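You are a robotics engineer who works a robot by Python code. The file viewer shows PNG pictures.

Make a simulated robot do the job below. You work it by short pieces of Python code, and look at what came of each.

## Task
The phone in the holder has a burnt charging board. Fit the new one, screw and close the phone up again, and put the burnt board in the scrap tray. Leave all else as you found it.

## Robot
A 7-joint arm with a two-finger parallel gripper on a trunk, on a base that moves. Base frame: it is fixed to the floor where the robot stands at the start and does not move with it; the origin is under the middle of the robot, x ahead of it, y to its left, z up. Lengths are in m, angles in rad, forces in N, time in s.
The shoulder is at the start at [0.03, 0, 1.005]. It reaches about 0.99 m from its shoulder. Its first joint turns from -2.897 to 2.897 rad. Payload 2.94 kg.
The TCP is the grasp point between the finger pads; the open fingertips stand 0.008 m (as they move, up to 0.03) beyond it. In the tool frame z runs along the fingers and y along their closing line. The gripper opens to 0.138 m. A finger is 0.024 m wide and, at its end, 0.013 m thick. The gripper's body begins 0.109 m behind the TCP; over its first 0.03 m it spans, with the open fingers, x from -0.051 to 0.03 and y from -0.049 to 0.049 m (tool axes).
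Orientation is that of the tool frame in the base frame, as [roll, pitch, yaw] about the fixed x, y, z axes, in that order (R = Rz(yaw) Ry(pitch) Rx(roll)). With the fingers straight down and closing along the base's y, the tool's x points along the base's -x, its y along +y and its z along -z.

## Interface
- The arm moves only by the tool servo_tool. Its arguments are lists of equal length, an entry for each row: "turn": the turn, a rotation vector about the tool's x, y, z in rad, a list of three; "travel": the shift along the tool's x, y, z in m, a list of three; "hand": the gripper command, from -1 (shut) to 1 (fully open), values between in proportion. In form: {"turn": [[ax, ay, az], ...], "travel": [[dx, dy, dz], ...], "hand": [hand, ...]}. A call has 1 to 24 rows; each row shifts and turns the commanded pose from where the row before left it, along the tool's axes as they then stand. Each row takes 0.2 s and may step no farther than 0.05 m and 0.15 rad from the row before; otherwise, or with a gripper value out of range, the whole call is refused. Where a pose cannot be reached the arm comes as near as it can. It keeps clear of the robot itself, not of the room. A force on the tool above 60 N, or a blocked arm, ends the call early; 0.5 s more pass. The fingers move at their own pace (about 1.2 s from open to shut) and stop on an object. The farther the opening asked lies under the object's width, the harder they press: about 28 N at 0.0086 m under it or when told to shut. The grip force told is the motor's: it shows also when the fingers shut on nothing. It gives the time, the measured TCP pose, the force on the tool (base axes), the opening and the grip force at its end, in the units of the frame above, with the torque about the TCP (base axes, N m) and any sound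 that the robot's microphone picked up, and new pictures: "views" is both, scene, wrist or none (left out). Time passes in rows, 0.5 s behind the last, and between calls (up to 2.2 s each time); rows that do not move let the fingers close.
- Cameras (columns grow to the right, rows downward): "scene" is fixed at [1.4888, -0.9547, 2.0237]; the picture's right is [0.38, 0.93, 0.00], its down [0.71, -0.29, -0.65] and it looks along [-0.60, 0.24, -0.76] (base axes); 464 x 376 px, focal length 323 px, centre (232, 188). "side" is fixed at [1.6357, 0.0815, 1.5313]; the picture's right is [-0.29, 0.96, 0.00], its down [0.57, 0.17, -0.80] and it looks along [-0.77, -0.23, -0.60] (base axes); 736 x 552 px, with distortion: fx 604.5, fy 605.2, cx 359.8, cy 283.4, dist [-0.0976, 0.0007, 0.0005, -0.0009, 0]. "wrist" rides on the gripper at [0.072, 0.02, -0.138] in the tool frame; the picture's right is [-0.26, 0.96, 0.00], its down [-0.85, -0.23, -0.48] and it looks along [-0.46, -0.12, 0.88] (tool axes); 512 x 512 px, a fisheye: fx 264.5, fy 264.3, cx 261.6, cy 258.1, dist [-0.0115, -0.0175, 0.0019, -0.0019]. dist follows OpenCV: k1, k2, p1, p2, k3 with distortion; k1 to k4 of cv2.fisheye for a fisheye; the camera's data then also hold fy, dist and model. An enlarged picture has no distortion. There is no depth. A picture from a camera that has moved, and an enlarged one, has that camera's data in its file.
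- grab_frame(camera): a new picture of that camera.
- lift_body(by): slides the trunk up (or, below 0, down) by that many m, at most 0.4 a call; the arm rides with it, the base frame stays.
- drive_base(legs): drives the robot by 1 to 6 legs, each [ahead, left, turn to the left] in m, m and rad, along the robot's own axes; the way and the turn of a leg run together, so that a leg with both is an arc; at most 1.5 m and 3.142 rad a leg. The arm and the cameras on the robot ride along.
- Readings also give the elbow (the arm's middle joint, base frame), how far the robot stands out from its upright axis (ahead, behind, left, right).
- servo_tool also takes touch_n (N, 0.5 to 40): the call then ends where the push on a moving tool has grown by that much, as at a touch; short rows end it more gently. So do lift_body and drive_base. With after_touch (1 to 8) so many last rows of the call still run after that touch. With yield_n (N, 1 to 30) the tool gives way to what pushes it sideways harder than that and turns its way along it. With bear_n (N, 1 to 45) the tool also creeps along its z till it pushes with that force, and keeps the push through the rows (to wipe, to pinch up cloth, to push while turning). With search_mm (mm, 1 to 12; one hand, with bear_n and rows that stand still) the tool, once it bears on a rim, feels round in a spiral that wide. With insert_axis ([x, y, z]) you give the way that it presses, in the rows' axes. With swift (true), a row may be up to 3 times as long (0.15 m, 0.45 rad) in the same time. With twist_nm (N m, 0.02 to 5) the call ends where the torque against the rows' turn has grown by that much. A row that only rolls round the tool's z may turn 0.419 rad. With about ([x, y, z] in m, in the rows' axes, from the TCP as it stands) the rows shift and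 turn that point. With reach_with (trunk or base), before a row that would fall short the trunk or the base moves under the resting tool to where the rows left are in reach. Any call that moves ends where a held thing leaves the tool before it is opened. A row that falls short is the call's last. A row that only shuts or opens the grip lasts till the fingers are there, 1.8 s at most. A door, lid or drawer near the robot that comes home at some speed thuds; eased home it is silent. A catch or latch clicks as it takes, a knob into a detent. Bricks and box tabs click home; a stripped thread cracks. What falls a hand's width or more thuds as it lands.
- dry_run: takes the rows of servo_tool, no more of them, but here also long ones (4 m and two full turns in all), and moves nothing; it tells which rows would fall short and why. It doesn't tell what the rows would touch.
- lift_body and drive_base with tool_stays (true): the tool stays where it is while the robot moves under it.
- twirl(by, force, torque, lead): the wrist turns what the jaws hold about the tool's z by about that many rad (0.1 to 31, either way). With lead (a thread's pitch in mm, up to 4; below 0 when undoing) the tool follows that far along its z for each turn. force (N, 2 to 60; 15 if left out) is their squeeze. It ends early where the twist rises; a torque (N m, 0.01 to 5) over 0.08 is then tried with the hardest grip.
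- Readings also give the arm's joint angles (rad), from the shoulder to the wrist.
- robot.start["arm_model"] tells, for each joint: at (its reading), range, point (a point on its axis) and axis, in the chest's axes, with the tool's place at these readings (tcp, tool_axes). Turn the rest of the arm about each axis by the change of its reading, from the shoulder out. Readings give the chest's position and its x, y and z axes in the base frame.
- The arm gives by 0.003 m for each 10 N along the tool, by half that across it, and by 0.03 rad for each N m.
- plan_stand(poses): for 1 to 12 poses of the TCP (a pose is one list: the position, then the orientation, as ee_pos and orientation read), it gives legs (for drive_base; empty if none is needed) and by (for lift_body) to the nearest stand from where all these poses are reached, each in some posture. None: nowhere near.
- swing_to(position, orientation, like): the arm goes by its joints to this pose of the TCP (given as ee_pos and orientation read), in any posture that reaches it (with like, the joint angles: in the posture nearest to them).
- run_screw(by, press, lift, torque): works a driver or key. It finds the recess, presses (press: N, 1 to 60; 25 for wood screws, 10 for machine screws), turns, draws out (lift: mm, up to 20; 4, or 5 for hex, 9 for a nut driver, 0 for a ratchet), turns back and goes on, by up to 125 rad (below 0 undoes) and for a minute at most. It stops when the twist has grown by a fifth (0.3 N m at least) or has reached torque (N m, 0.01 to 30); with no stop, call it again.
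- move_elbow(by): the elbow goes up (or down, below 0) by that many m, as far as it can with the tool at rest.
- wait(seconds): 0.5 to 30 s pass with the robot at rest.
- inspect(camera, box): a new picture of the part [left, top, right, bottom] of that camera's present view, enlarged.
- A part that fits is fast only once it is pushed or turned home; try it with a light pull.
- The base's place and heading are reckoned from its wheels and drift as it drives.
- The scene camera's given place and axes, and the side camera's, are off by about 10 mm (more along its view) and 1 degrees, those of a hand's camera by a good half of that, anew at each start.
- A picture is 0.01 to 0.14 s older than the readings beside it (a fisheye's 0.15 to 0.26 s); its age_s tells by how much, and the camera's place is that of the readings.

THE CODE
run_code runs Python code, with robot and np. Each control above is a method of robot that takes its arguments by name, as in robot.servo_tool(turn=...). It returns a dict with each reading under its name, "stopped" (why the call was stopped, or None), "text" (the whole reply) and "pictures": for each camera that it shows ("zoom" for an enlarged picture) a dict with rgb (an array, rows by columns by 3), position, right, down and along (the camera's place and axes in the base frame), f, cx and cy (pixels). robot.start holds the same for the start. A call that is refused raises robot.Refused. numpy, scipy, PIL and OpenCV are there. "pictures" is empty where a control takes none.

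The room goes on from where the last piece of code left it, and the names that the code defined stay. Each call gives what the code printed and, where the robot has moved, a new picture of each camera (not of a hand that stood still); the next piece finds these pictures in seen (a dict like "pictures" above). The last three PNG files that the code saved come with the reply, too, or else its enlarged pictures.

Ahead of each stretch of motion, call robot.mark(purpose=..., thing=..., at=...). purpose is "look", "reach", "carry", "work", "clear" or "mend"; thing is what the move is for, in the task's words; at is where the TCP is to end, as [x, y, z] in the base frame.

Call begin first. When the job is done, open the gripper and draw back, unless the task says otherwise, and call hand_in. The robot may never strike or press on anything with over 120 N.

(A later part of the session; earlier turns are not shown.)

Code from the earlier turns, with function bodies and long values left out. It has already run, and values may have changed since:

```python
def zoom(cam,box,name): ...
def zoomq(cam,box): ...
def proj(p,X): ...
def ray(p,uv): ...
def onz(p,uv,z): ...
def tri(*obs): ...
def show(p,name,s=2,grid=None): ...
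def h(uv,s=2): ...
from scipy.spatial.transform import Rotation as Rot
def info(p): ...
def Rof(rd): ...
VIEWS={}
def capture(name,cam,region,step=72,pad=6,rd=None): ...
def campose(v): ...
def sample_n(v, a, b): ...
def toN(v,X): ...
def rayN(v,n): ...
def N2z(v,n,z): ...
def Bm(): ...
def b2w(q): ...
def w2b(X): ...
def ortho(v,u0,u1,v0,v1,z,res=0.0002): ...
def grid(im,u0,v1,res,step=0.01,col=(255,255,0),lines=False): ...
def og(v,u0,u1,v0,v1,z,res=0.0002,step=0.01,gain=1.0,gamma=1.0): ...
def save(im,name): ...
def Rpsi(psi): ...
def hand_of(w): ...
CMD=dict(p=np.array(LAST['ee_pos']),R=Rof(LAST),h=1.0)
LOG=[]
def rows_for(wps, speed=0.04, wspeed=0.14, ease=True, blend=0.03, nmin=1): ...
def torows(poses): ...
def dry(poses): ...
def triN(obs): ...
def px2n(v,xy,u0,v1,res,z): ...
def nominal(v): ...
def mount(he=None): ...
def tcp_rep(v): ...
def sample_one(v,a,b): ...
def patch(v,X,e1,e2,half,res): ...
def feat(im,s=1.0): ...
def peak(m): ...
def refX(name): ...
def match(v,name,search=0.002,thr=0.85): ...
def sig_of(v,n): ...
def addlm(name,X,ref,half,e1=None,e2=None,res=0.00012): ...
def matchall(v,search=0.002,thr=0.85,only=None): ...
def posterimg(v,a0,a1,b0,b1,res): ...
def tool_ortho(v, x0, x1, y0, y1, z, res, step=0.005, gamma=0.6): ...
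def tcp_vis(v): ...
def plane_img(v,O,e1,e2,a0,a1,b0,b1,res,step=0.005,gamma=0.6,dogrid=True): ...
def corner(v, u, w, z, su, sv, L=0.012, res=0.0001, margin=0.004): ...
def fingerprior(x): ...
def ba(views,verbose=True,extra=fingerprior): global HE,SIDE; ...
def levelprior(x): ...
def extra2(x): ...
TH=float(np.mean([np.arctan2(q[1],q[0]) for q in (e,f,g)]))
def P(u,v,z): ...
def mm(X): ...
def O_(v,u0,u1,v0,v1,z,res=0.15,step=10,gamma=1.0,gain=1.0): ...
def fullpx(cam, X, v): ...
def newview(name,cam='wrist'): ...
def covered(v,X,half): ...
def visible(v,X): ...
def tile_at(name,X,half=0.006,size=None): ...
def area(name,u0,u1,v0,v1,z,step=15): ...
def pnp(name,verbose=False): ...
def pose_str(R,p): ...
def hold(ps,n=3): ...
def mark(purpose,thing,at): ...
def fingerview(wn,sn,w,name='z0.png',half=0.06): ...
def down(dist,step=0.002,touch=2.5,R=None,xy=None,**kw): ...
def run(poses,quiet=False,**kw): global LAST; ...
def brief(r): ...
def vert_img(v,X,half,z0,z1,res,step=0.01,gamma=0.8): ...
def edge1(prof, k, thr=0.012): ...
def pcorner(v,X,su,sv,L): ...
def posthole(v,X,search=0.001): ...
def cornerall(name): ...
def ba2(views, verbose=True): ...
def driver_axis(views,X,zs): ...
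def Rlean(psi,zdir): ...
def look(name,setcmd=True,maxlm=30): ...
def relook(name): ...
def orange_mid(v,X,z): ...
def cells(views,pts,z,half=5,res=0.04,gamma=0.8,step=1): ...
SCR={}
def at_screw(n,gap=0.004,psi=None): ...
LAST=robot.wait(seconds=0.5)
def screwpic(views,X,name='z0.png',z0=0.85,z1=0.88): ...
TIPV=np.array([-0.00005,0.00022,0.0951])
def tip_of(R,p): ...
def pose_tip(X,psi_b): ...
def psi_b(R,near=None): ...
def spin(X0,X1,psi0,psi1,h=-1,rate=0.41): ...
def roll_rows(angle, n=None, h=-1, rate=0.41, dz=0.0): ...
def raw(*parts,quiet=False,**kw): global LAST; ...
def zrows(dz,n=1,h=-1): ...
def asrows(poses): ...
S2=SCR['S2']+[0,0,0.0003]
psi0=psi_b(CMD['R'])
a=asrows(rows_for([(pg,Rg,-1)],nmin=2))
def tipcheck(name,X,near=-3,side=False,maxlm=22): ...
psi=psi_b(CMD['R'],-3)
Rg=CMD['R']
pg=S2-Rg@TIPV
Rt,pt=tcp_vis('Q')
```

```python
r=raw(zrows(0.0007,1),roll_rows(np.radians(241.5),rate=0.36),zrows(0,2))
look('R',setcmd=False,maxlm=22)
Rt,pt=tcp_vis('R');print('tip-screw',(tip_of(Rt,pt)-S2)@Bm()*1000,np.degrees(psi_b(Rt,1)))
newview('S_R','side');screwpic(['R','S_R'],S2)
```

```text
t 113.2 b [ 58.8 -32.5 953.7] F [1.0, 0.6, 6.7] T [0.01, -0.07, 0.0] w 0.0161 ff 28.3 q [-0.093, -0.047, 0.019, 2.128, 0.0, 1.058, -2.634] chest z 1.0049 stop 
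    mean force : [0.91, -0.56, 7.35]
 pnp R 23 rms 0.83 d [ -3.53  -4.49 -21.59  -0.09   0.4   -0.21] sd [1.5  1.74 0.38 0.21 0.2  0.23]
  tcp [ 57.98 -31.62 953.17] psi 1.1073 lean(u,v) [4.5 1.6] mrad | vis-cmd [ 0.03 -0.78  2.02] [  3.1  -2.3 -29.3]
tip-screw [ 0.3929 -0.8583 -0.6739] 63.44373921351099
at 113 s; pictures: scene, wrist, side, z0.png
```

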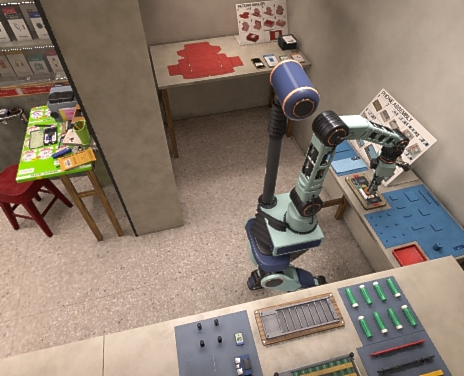

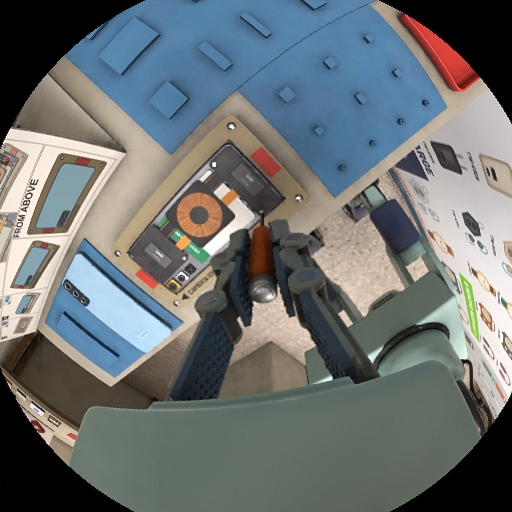

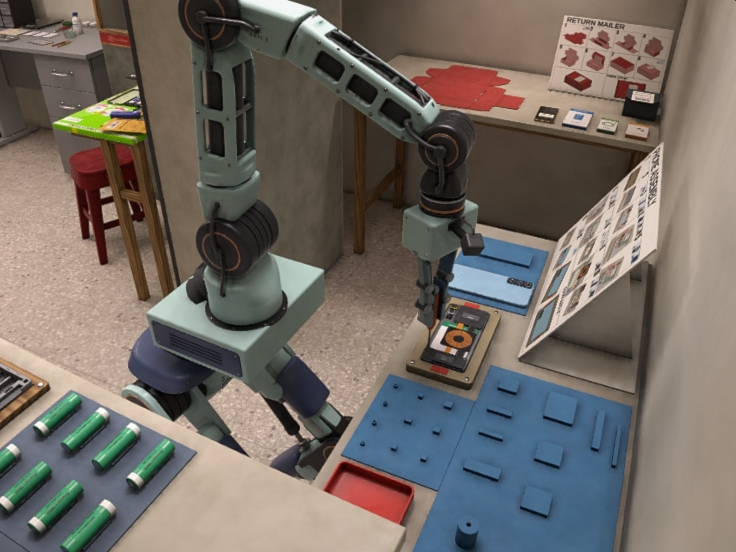

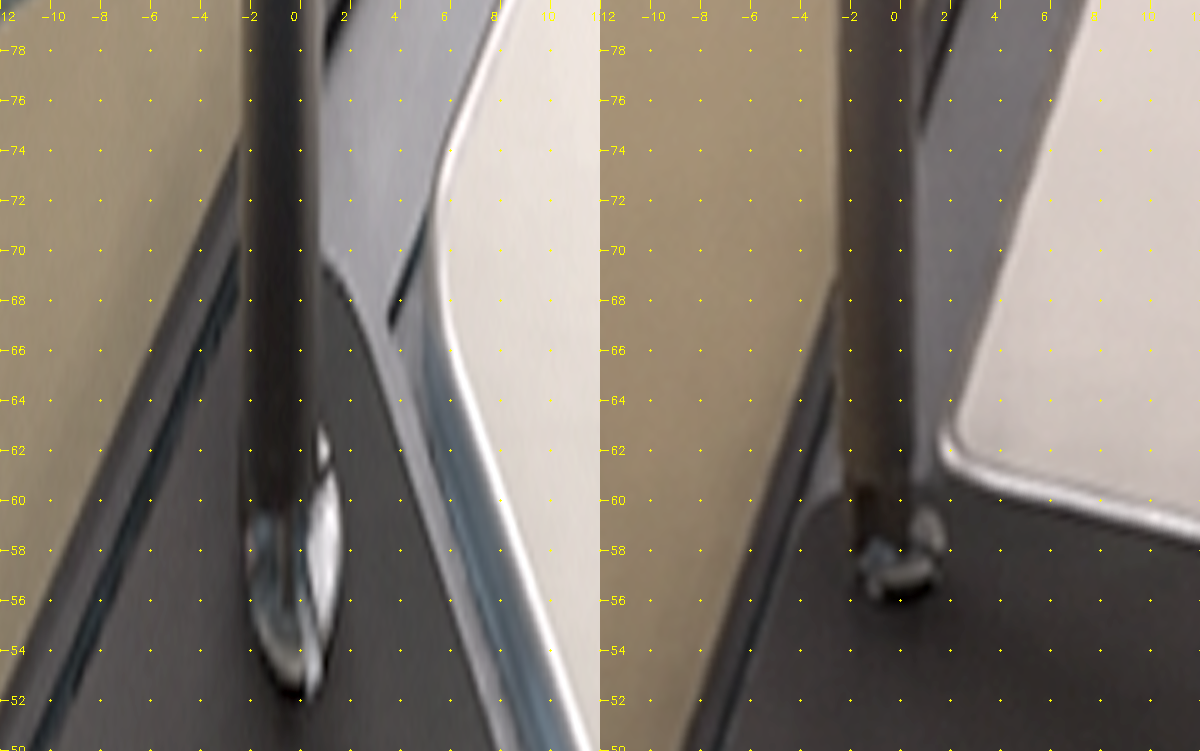

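```python
r=raw(zrows(-0.0047,2),roll_rows(-np.radians(270)),zrows(0,3))
look('T',setcmd=False,maxlm=22)
Rt,pt=tcp_vis('T');print('tip-screw',(tip_of(Rt,pt)-S2)@Bm()*1000,np.degrees(psi_b(Rt,-3.5)))
newview('S_T','side');screwpic(['T','S_T'],S2)
s=mm(S2)
save(np.hstack([cells([k],[(s[0],s[1])],858.45,half=4,res=0.025) for k in['S_M','S_N','S_T','T']]),'z1.png')
```

```text
t 116.7 b [ 57.6 -31.1 955.7] F [-0.8, -0.4, 0.3] T [0.01, 0.0, 0.0] w 0.0161 ff 27.6 q [0.033, -0.045, 0.145, 2.117, 0.007, 1.07, 2.066] chest z 1.0049 stop 
    mean force : [0.34, 0.24, -0.6]
 pnp T 29 rms 0.83 d [ 1.47 -2.67  4.11 -0.18  0.79 -0.43] sd [0.96 0.6  0.19 0.09 0.12 0.08]
  tcp [ 57.45 -30.67 955.3 ] psi 2.7104 lean(u,v) [1.8 1.4] mrad | vis-cmd [-0.48  0.17 -0.55] [2.8 0.3 3. ]
tip-screw [-0.418   0.3984  1.4529] -204.70608781282527
at 117 s; pictures: scene, wrist, side, z0.png, z1.png
```

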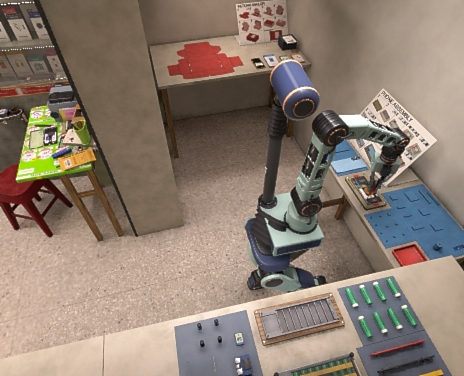

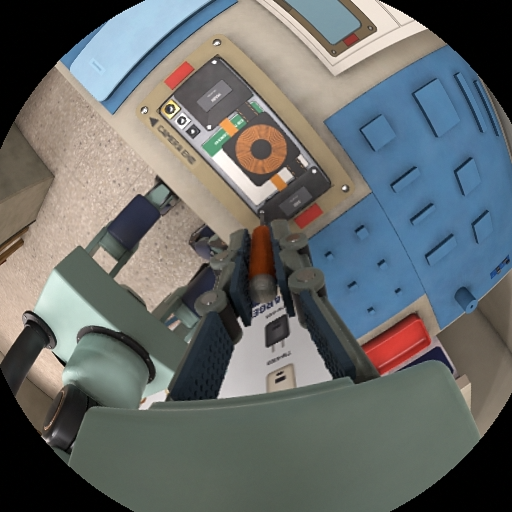

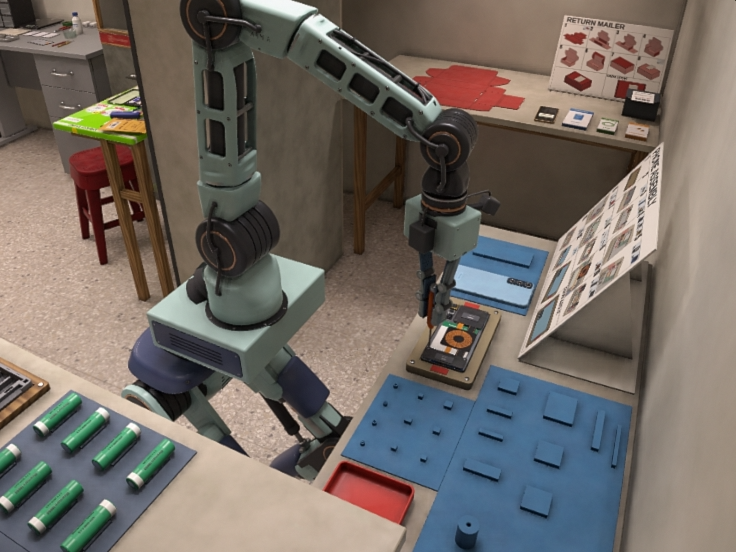

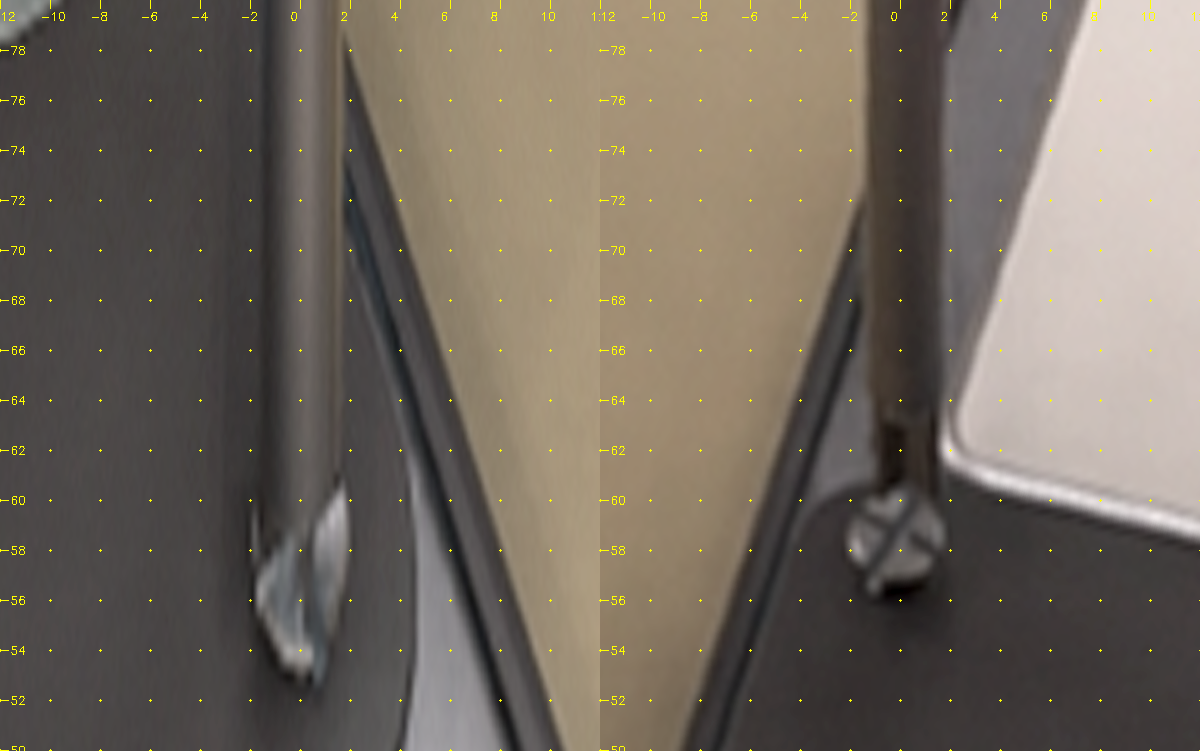

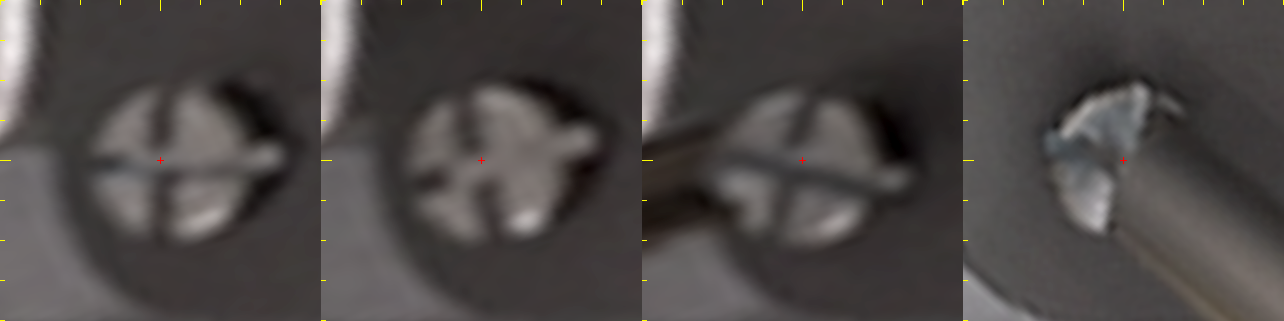

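```python
def stroke(down_mm,up_mm,ang=270,rate=0.40,endhold=0):
    r1=raw(zrows(down_mm/1000,3),zrows(0,1),roll_rows(np.radians(ang),rate=rate),zrows(0,1),quiet=True)
    if r1['stopped']: brief(r1);return r1
    print('  end of stroke: F',r1['wrist_force'],'T',r1['torque'],'z',r1['ee_pos'][2],r1.get('heard',''))
    r2=raw(zrows(-up_mm/1000,2),roll_rows(-np.radians(ang)),zrows(0,1+endhold),quiet=True)
    if r2['stopped'] or 'heard' in r2: brief(r2)
    return r2
stroke(4.0,4.4);stroke(4.1,4.6,endhold=2)
look('U',setcmd=False,maxlm=22)
Rt,pt=tcp_vis('U');print('tip-screw',(tip_of(Rt,pt)-S2)@Bm()*1000,np.degrees(psi_b(Rt,-3.5)))
newview('S_U','side');screwpic(['U','S_U'],S2)
save(np.hstack([cells([k],[(s[0],s[1])],858.45,half=4,res=0.025) for k in['S_M','S_N','S_T','S_U']]),'z1.png')
```

```text
end of stroke: F [0.6, -0.9, 2.8] T [-0.02, -0.06, 0.0] z 0.9536 
  end of stroke: F [0.9, -0.6, 5.4] T [-0.07, -0.12, 0.0] z 0.954 
 pnp U 33 rms 0.82 d [ 0.78 -1.45  5.27  0.07  0.44  0.8 ] sd [0.88 0.54 0.18 0.08 0.11 0.07]
  tcp [ 57.49 -30.57 955.83] psi 2.7054 lean(u,v) [ 3.2 -0.4] mrad | vis-cmd [-0.45  0.27 -0.92] [ 1.  -1.1 -2. ]
tip-screw [-0.2526  0.3266  1.9774] -204.99379957437714
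at 131 s; pictures: scene, wrist, side, z0.png, z1.png
```

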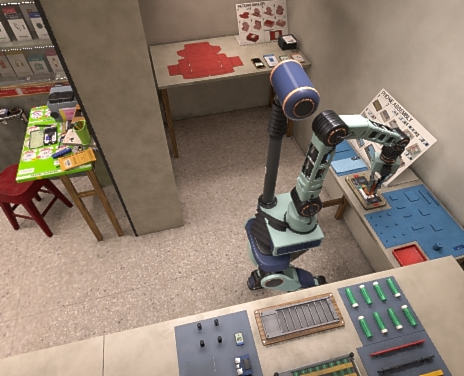

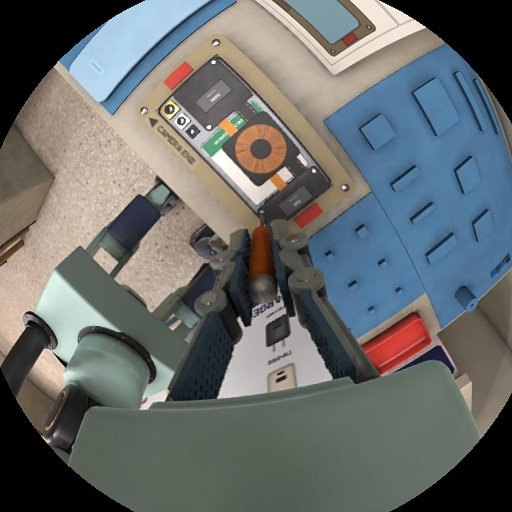

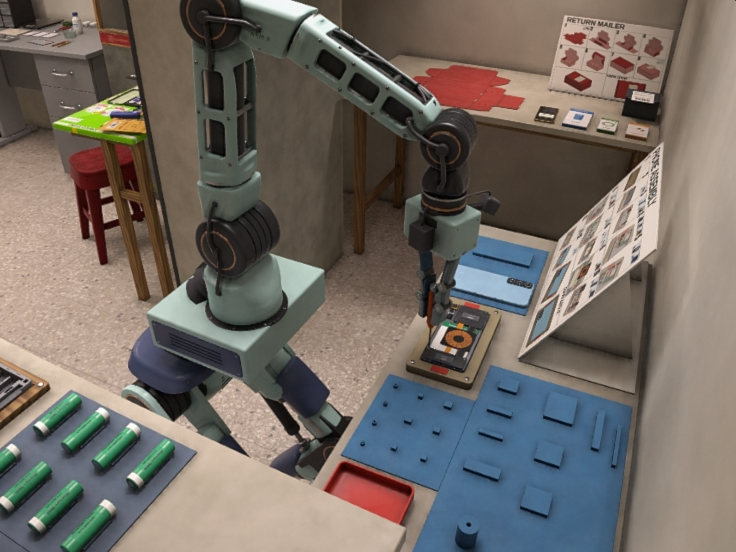

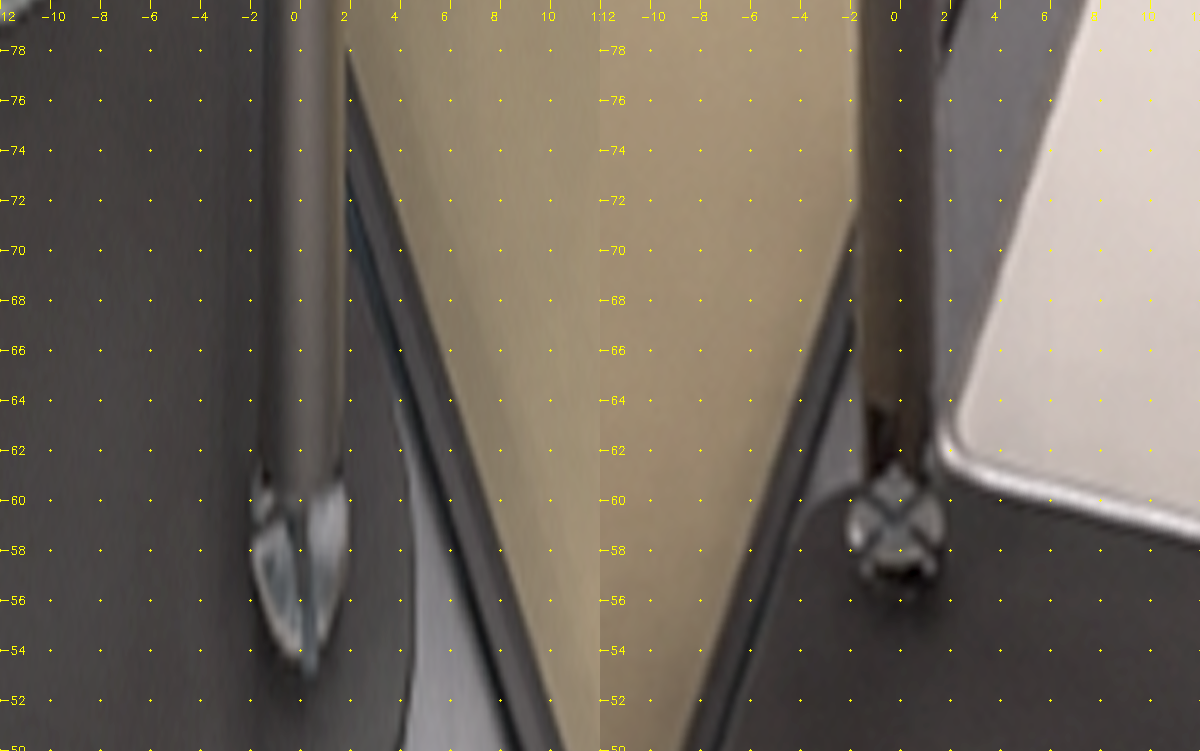

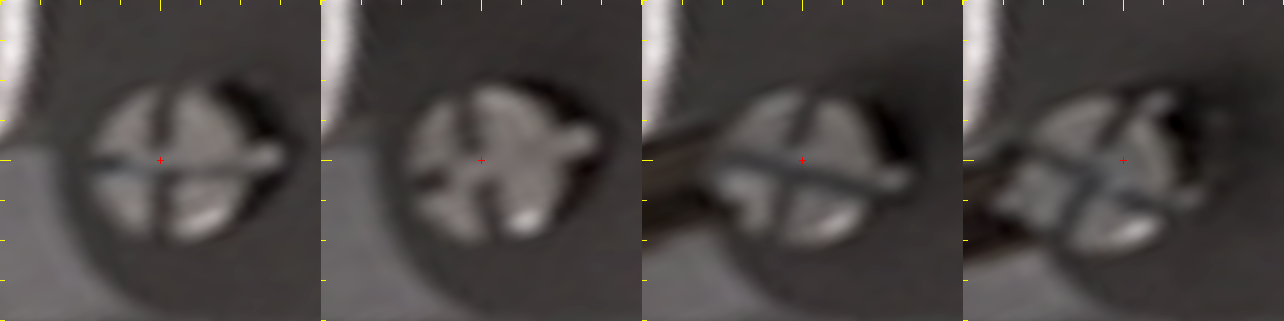

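```python
stroke(4.2,4.5);stroke(4.2,4.7,endhold=2)
look('V',setcmd=False,maxlm=22)
Rt,pt=tcp_vis('V');print('tip-screw',(tip_of(Rt,pt)-S2)@Bm()*1000,np.degrees(psi_b(Rt,-3.5)))
newview('S_V','side');screwpic(['V','S_V'],S2)
save(np.hstack([cells([k],[(s[0],s[1])],858.45,half=4,res=0.025) for k in['S_M','S_T','S_U','S_V']]),'z1.png')
```

```text
end of stroke: F [-0.1, -0.6, 3.4] T [-0.04, -0.01, 0.01] z 0.9542 
  end of stroke: F [0.4, 0.0, 0.3] T [-0.01, -0.07, 0.0] z 0.9525 
 pnp V 29 rms 0.77 d [-0.21 -2.45  3.76  0.23  0.41 -0.73] sd [0.95 0.6  0.19 0.09 0.12 0.08]
  tcp [ 57.86 -31.4  957.24] psi 2.7105 lean(u,v) [-3.6 -1.3] mrad | vis-cmd [-0.08 -0.57 -0.31] [0.2 5.8 3.1]
tip-screw [-0.5352 -0.5802  3.3895] -204.7014710039206
at 145 s; pictures: scene, wrist, side, z0.png, z1.png
```

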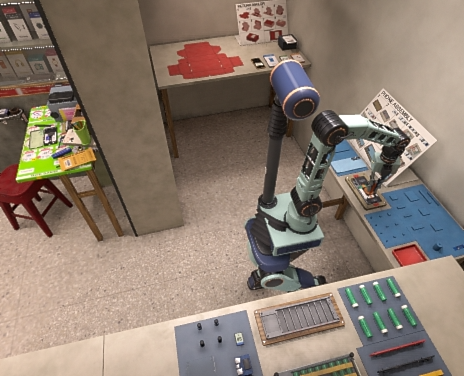

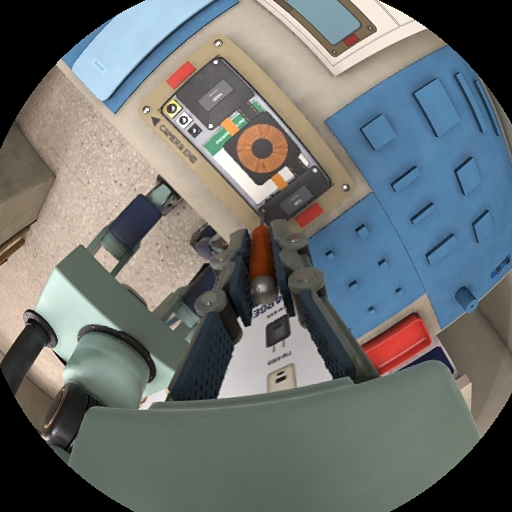

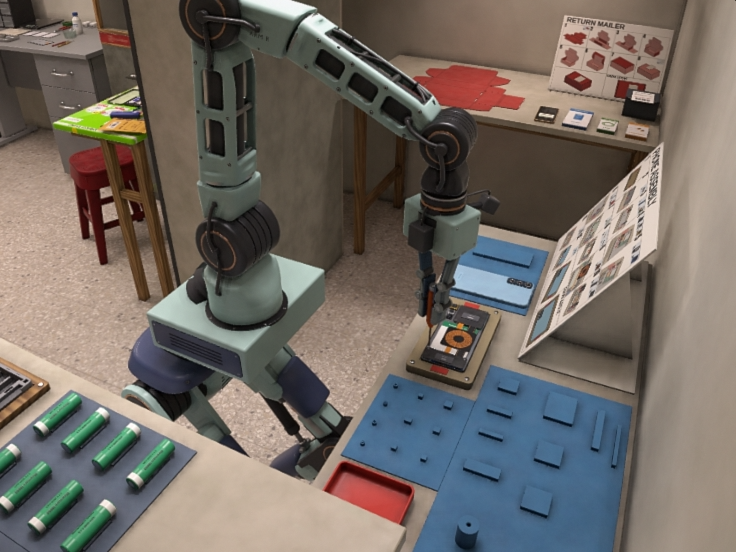

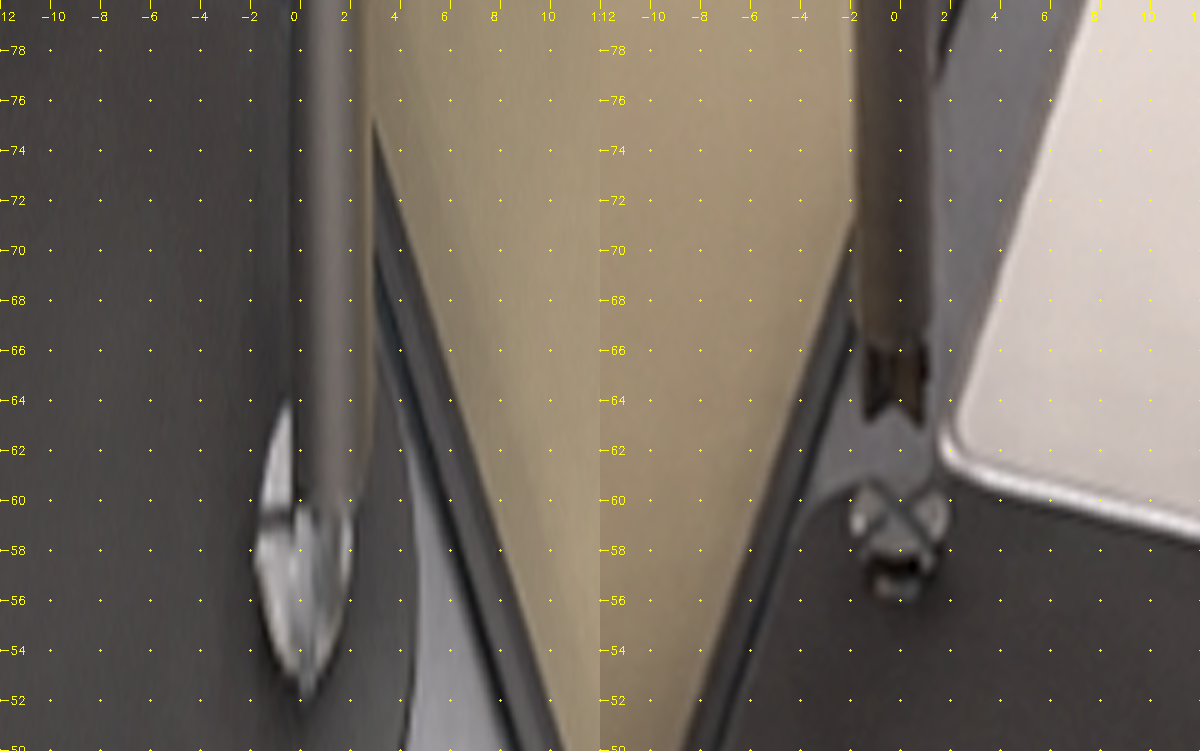

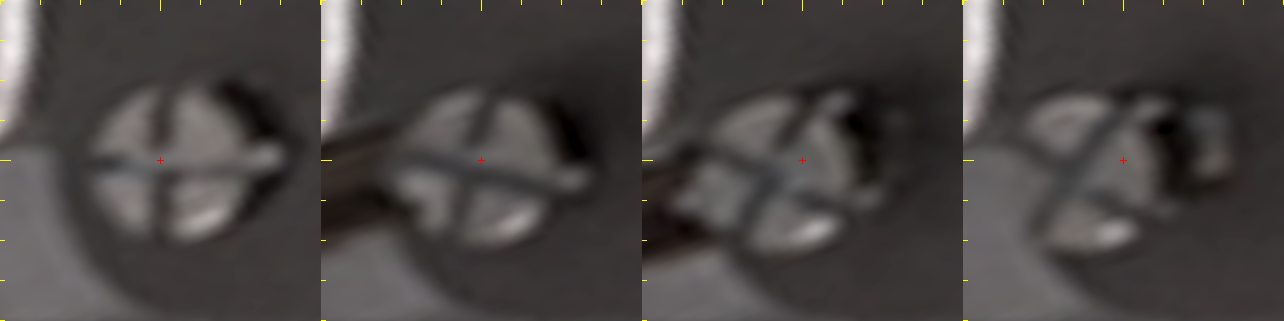

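```python
def shaft_img(k):
    Rt,pt=tcp_vis(k);Xt=tip_of(Rt,pt);R,p=campose(k);d=Xt-p;e1=np.cross(d,-Rt[:,2]);e1/=np.linalg.norm(e1)
    return plane_img(k,Xt,e1,-Rt[:,2],-0.005,0.005,-0.006,0.042,0.00006,0.002,0.7)
save(np.hstack([shaft_img(k) for k in 'MNOPQRTUV']),'z0.png')
def natural(k,X,half=0.006,res=0.00002,gamma=0.7):
    R,p=campose(k);d=X-p;d/=np.linalg.norm(d);e1=np.cross(d,[0,0,1.]);e1/=np.linalg.norm(e1);e2=np.cross(e1,d)
    im=patch(k,X,e1,e2,half,res);return (255*(im/255.)**gamma).astype(np.uint8)
save(np.vstack([np.hstack([natural(k,S2,0.004) for k in ks]) for ks in(['S_T','S_U','S_V'],['T','U','V'])]),'z1.png')
```

```text
at 145 s; pictures: z0.png, z1.png
```

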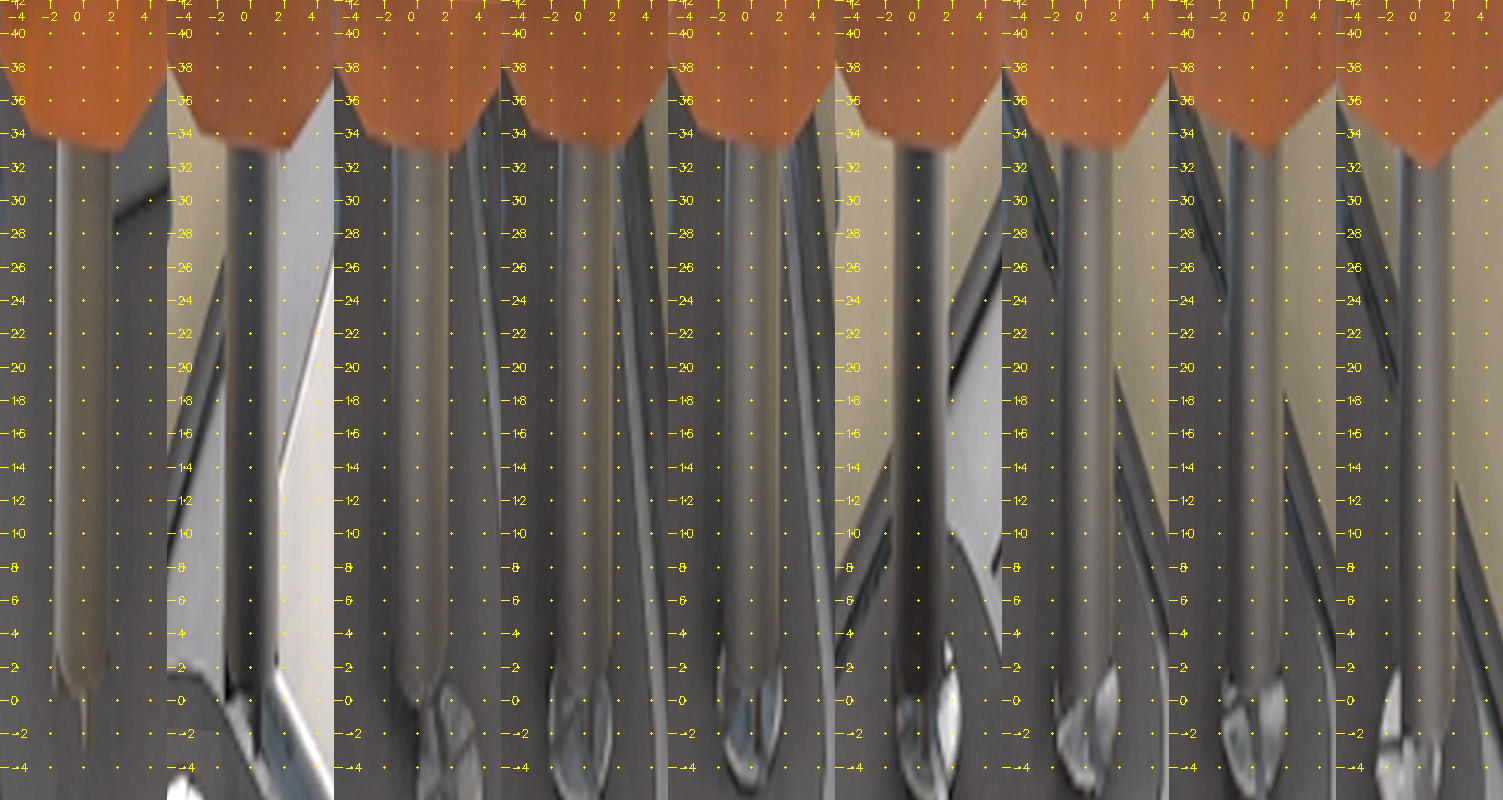

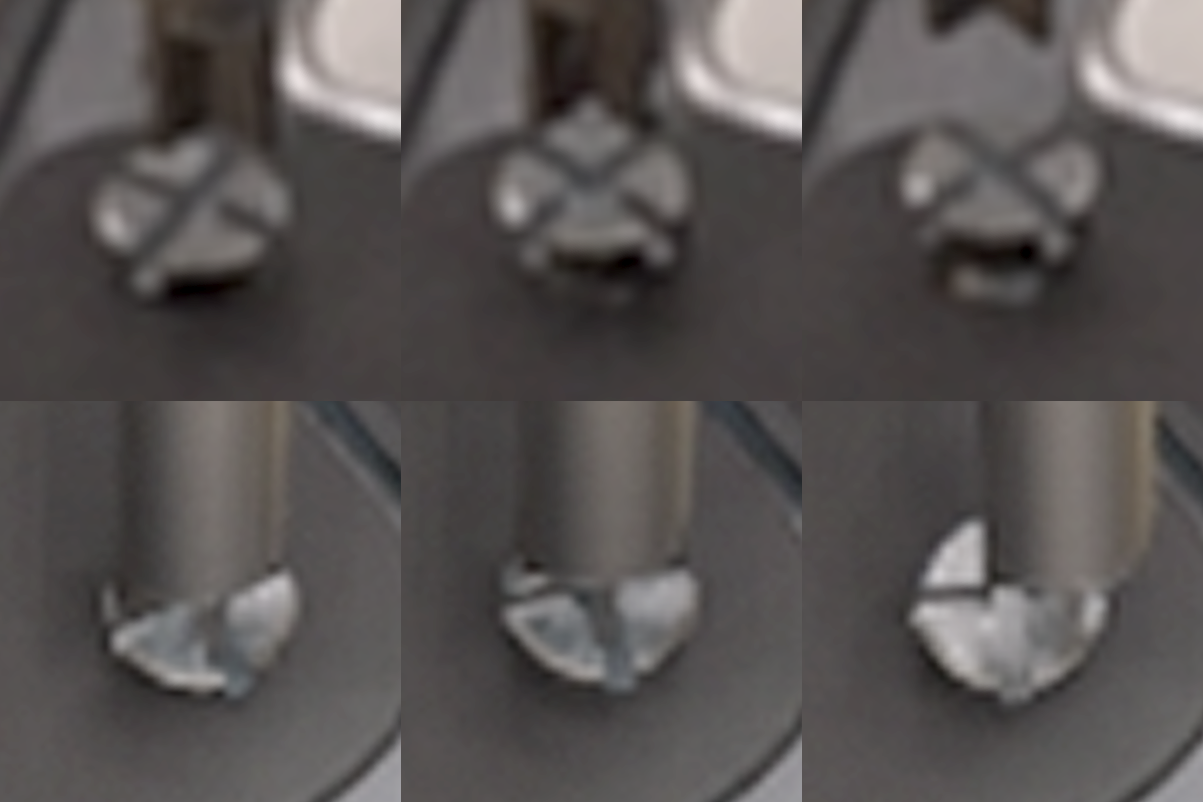

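```python
def shaft_img(k,wk=None,res=0.00004,top=0.012):
    Rt,pt=tcp_vis(wk or k);Xt=tip_of(Rt,pt);R,p=campose(k);d=Xt-p;e1=np.cross(d,-Rt[:,2]);e1/=np.linalg.norm(e1)
    tile_at(k,Xt,0.008) if VIEWS[k]['rd']['clock']==LAST['clock'] else None
    print(k,'e1 in tool',np.round(e1@Rt,3),'view dir deg',np.round(np.degrees(np.arctan2((d@Bm())[1],(d@Bm())[0])),1),'slope',np.round(-d[2]/np.hypot(d[0],d[1]),2))
    return plane_img(k,Xt,e1,-Rt[:,2],-0.005,0.005,-0.006,top,res,0.001,0.6)
save(np.hstack([shaft_img('V',res=0.00003,top=0.02),shaft_img('S_V','V',res=0.00003,top=0.02),shaft_img('M',res=0.00003,top=0.02),shaft_img('S_M','M',res=0.00003,top=0.02)]),'z0.png')
```

```text
V e1 in tool [ 0.248 -0.969 -0.   ] view dir deg -39.6 slope 2.96
S_V e1 in tool [ 0.647  0.763 -0.   ] view dir deg -164.4 slope 0.88
M e1 in tool [ 0.248 -0.969 -0.   ] view dir deg 75.0 slope 2.95
S_M e1 in tool [-0.962  0.273  0.   ] view dir deg -164.4 slope 0.87
at 145 s; pictures: z0.png
```

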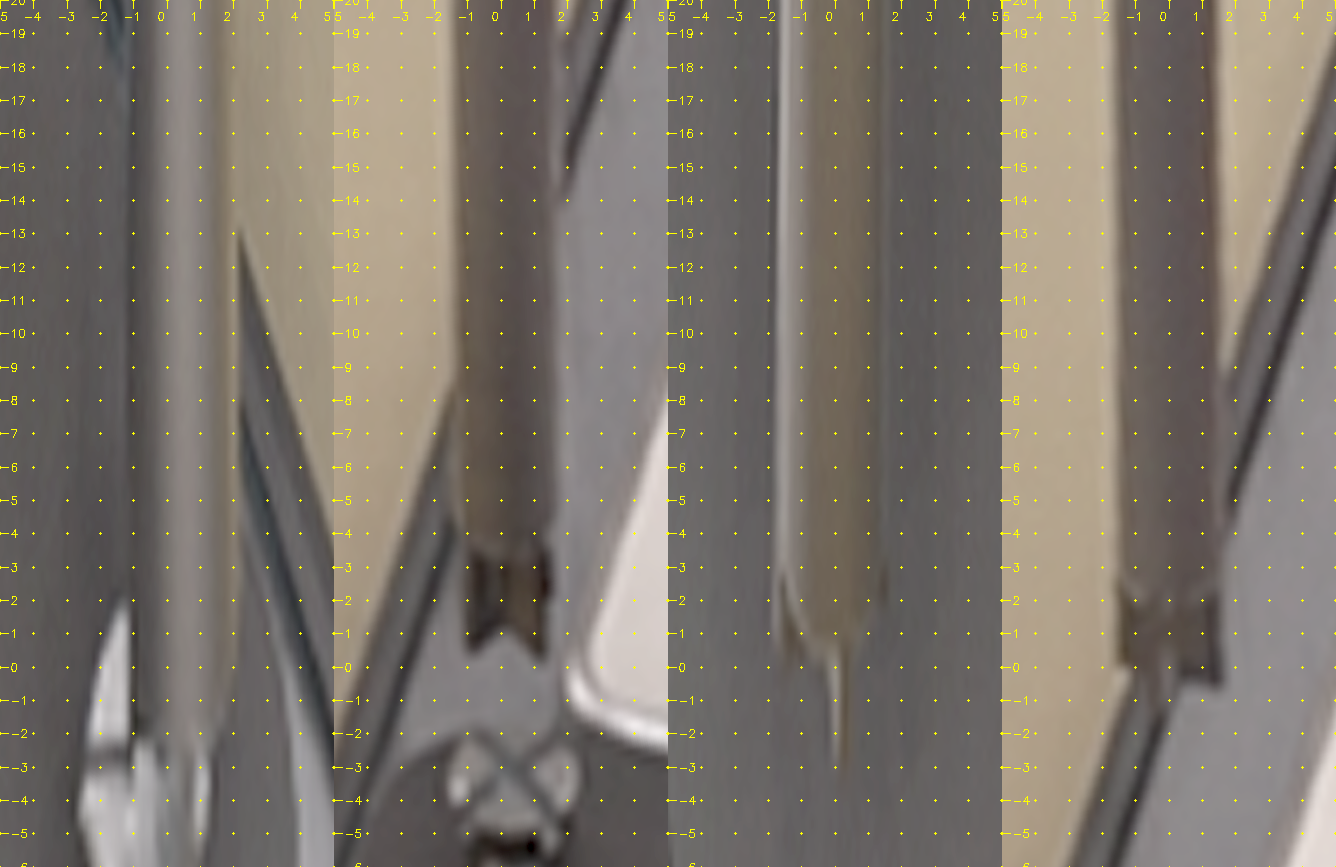

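```python
TIPV=np.array([0.00095,-0.00011,0.0951]);AX=np.array([-0.00002,-0.00029,0]);BLADE=np.radians(-3.7)
def rawtip(*parts,quiet=True,**kw):
    global LAST
    rows={k:sum([list(p[k]) for p in parts],[]) for k in('turn','travel','hand')}
    a=np.array([TIPV[0],TIPV[1],0]);R=CMD['R'].copy();q=CMD['p']+R@a
    for t,u in zip(rows['travel'],rows['turn']):
        q=q+R@np.array(t);R=R@Rot.from_rotvec(u).as_matrix()
    r=robot.servo_tool(**rows,about=[float(x) for x in a-AX],**kw);LAST=r
    if r['stopped']: CMD.update(p=np.array(r['ee_pos']),R=Rof(r))
    else: CMD.update(p=q-R@a,R=R)
    LOG.append(({k:v for k,v in r.items() if k!='pictures'},dict(CMD)))
    if not quiet or r['stopped'] or 'heard' in r: brief(r)
    return r
def goto_screw(X,psi,lift=0.008,gap=0.0015):
    psi0=psi_b(CMD['R'],psi);t0=tip_of(CMD['R'],CMD['p']);zt=max(t0[2],X[2])+lift
    w=[(np.r_[t0[:2],zt],psi0),(np.r_[X[:2],zt],psi),(X+[0,0,gap],psi)]
    return run(hold(rows_for([pose_tip(x,a)+(-1,) for x,a in w],speed=0.02,blend=0.006),3))
SCR['S2_free']=SCR['S2']+[0,0,0.001]
CMD['R'],CMD['p']=tcp_vis('V')
S1=SCR['S1']
mark('carry','screwdriver to the second SUB plate screw',S1+[0,0,0.0966])
r=goto_screw(S1,np.radians(-176.3))
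e=tipcheck('W',S1,side=True)
```

```text
t 147.2 b [ 60.   29.6 953.8] F [-0.9, 0.1, -1.0] T [0.0, -0.02, 0.0] w 0.0161 ff 27.8 q [0.03, 0.113, 0.143, 1.939, -0.026, 1.086, 1.595] chest z 1.0049 stop 
    mean force : [0.01, 0.01, -0.62]
   meas-cmd mm [ 0.85 -1.56 -1.23] mrad [ 4.1 -7.8 -8.4]
 pnp W 21 rms 0.85 d [ 0.91 -2.6   2.54 -0.06  0.92  0.66] sd [1.06 0.63 0.26 0.07 0.14 0.08]
  tcp [ 59.66  30.38 954.98] psi -3.0830 lean(u,v) [8.9 5.1] mrad | vis-cmd [ 0.48 -0.82 -0.05] [ 5.1 -8.8 -6. ]
  tip-target [ 1.33 -0.33  1.44] psi -176.6
at 147 s; pictures: scene, wrist, side, z0.png
```

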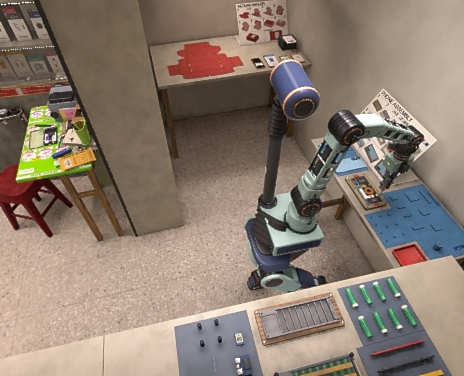

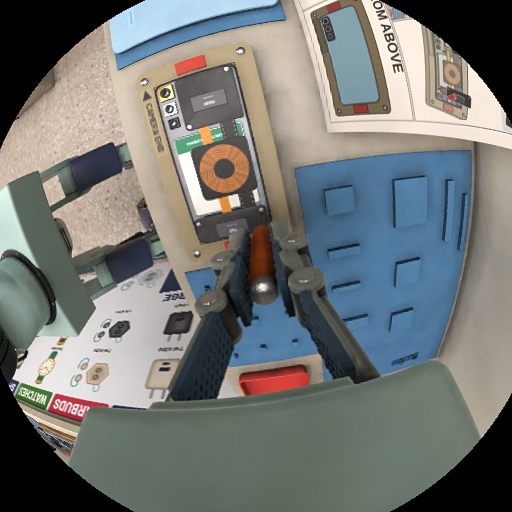

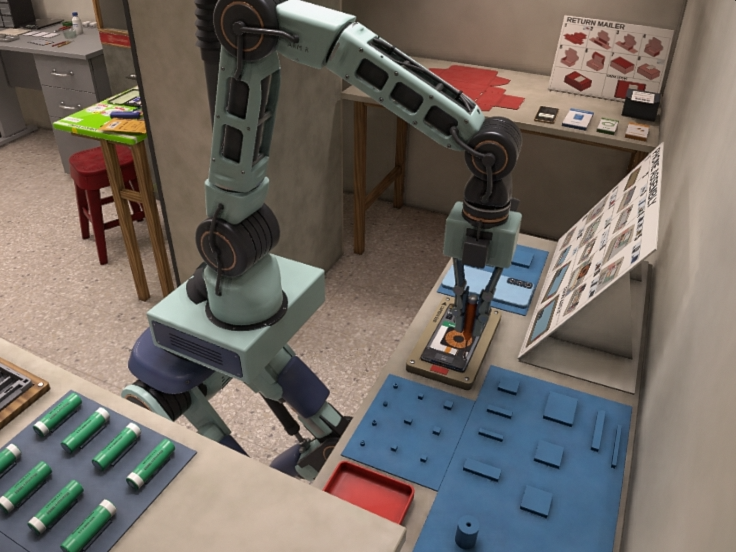

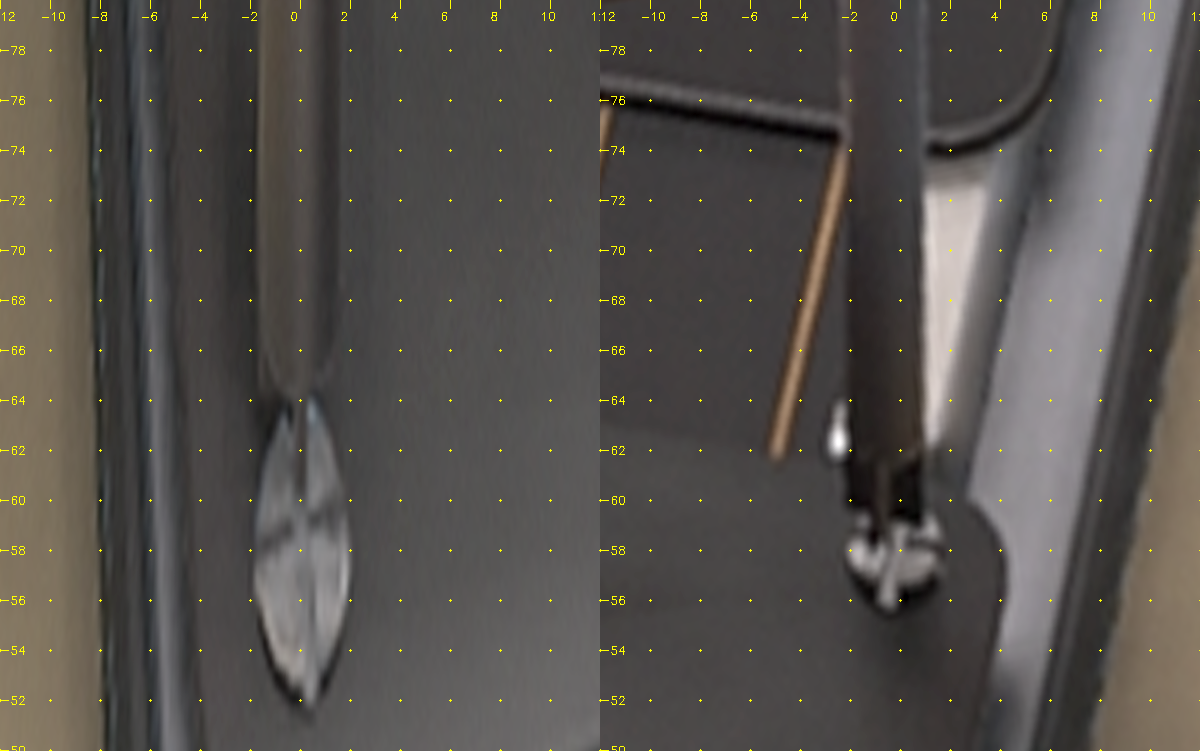

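```python
def seat(X,comp,psi=None,level=0.5):
    # from the hover: centre the tip, then lower it so that the aim lies comp mm under the head's top
    R=CMD['R'];psi=psi_b(R,-3.2) if psi is None else psi
    Rl=Rpsi(TH+psi);Rg=R@Rot.from_rotvec(level*Rot.from_matrix(R.T@Rl).as_rotvec()).as_matrix()
    zt=tip_of(R,CMD['p'])[2];zs=[zt,zt]+list(np.linspace(zt,X[2]-comp/1000,5)[1:])
    return run(hold([(np.r_[X[:2],z]-Rg@TIPV,Rg,-1) for z in zs],2))
mark('work','undo the second SUB plate screw',S1+[0,0,0.094])
r=seat(S1,3.0)
look('X',setcmd=False,maxlm=22);Rt,pt=tcp_vis('X');e=(tip_of(Rt,pt)-S1)@Bm()*1000;print('tip-screw',e,np.degrees(psi_b(Rt,-3)))
if np.hypot(e[0],e[1])<0.7:
    r=rawtip(roll_rows(np.radians(30),n=6),zrows(0,2),quiet=False,twist_nm=0.06)
    newview('S_X','side');screwpic(['X','S_X'],S1)
```

```text
t 148.9 b [ 58.9  30.5 952.7] F [-0.4, 0.5, 2.5] T [-0.01, 0.01, 0.0] w 0.0161 ff 27.9 q [0.033, 0.124, 0.141, 1.934, -0.014, 1.086, 1.585] chest z 1.0049 stop 
    mean force : [-0.3, -0.42, 2.21]
   meas-cmd mm [ 0.13 -0.47  2.16] mrad [-4.4  9.3 -3.4]
 pnp X 22 rms 0.85 d [ 0.32 -1.68  1.81 -0.84  0.53  0.46] sd [1.04 0.62 0.26 0.07 0.14 0.08]
  tcp [ 58.2   31.37 952.82] psi -3.0842 lean(u,v) [-3.3 -1. ] mrad | vis-cmd [-0.55  0.42  2.28] [-3.5  7.8 -1.2]
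tip-screw [-1.2876  0.0828 -0.7145] -176.71109250464573
at 149 s; pictures: scene, wrist, side, 748_zoom.png, 749_zoom.png, 750_zoom.png
```

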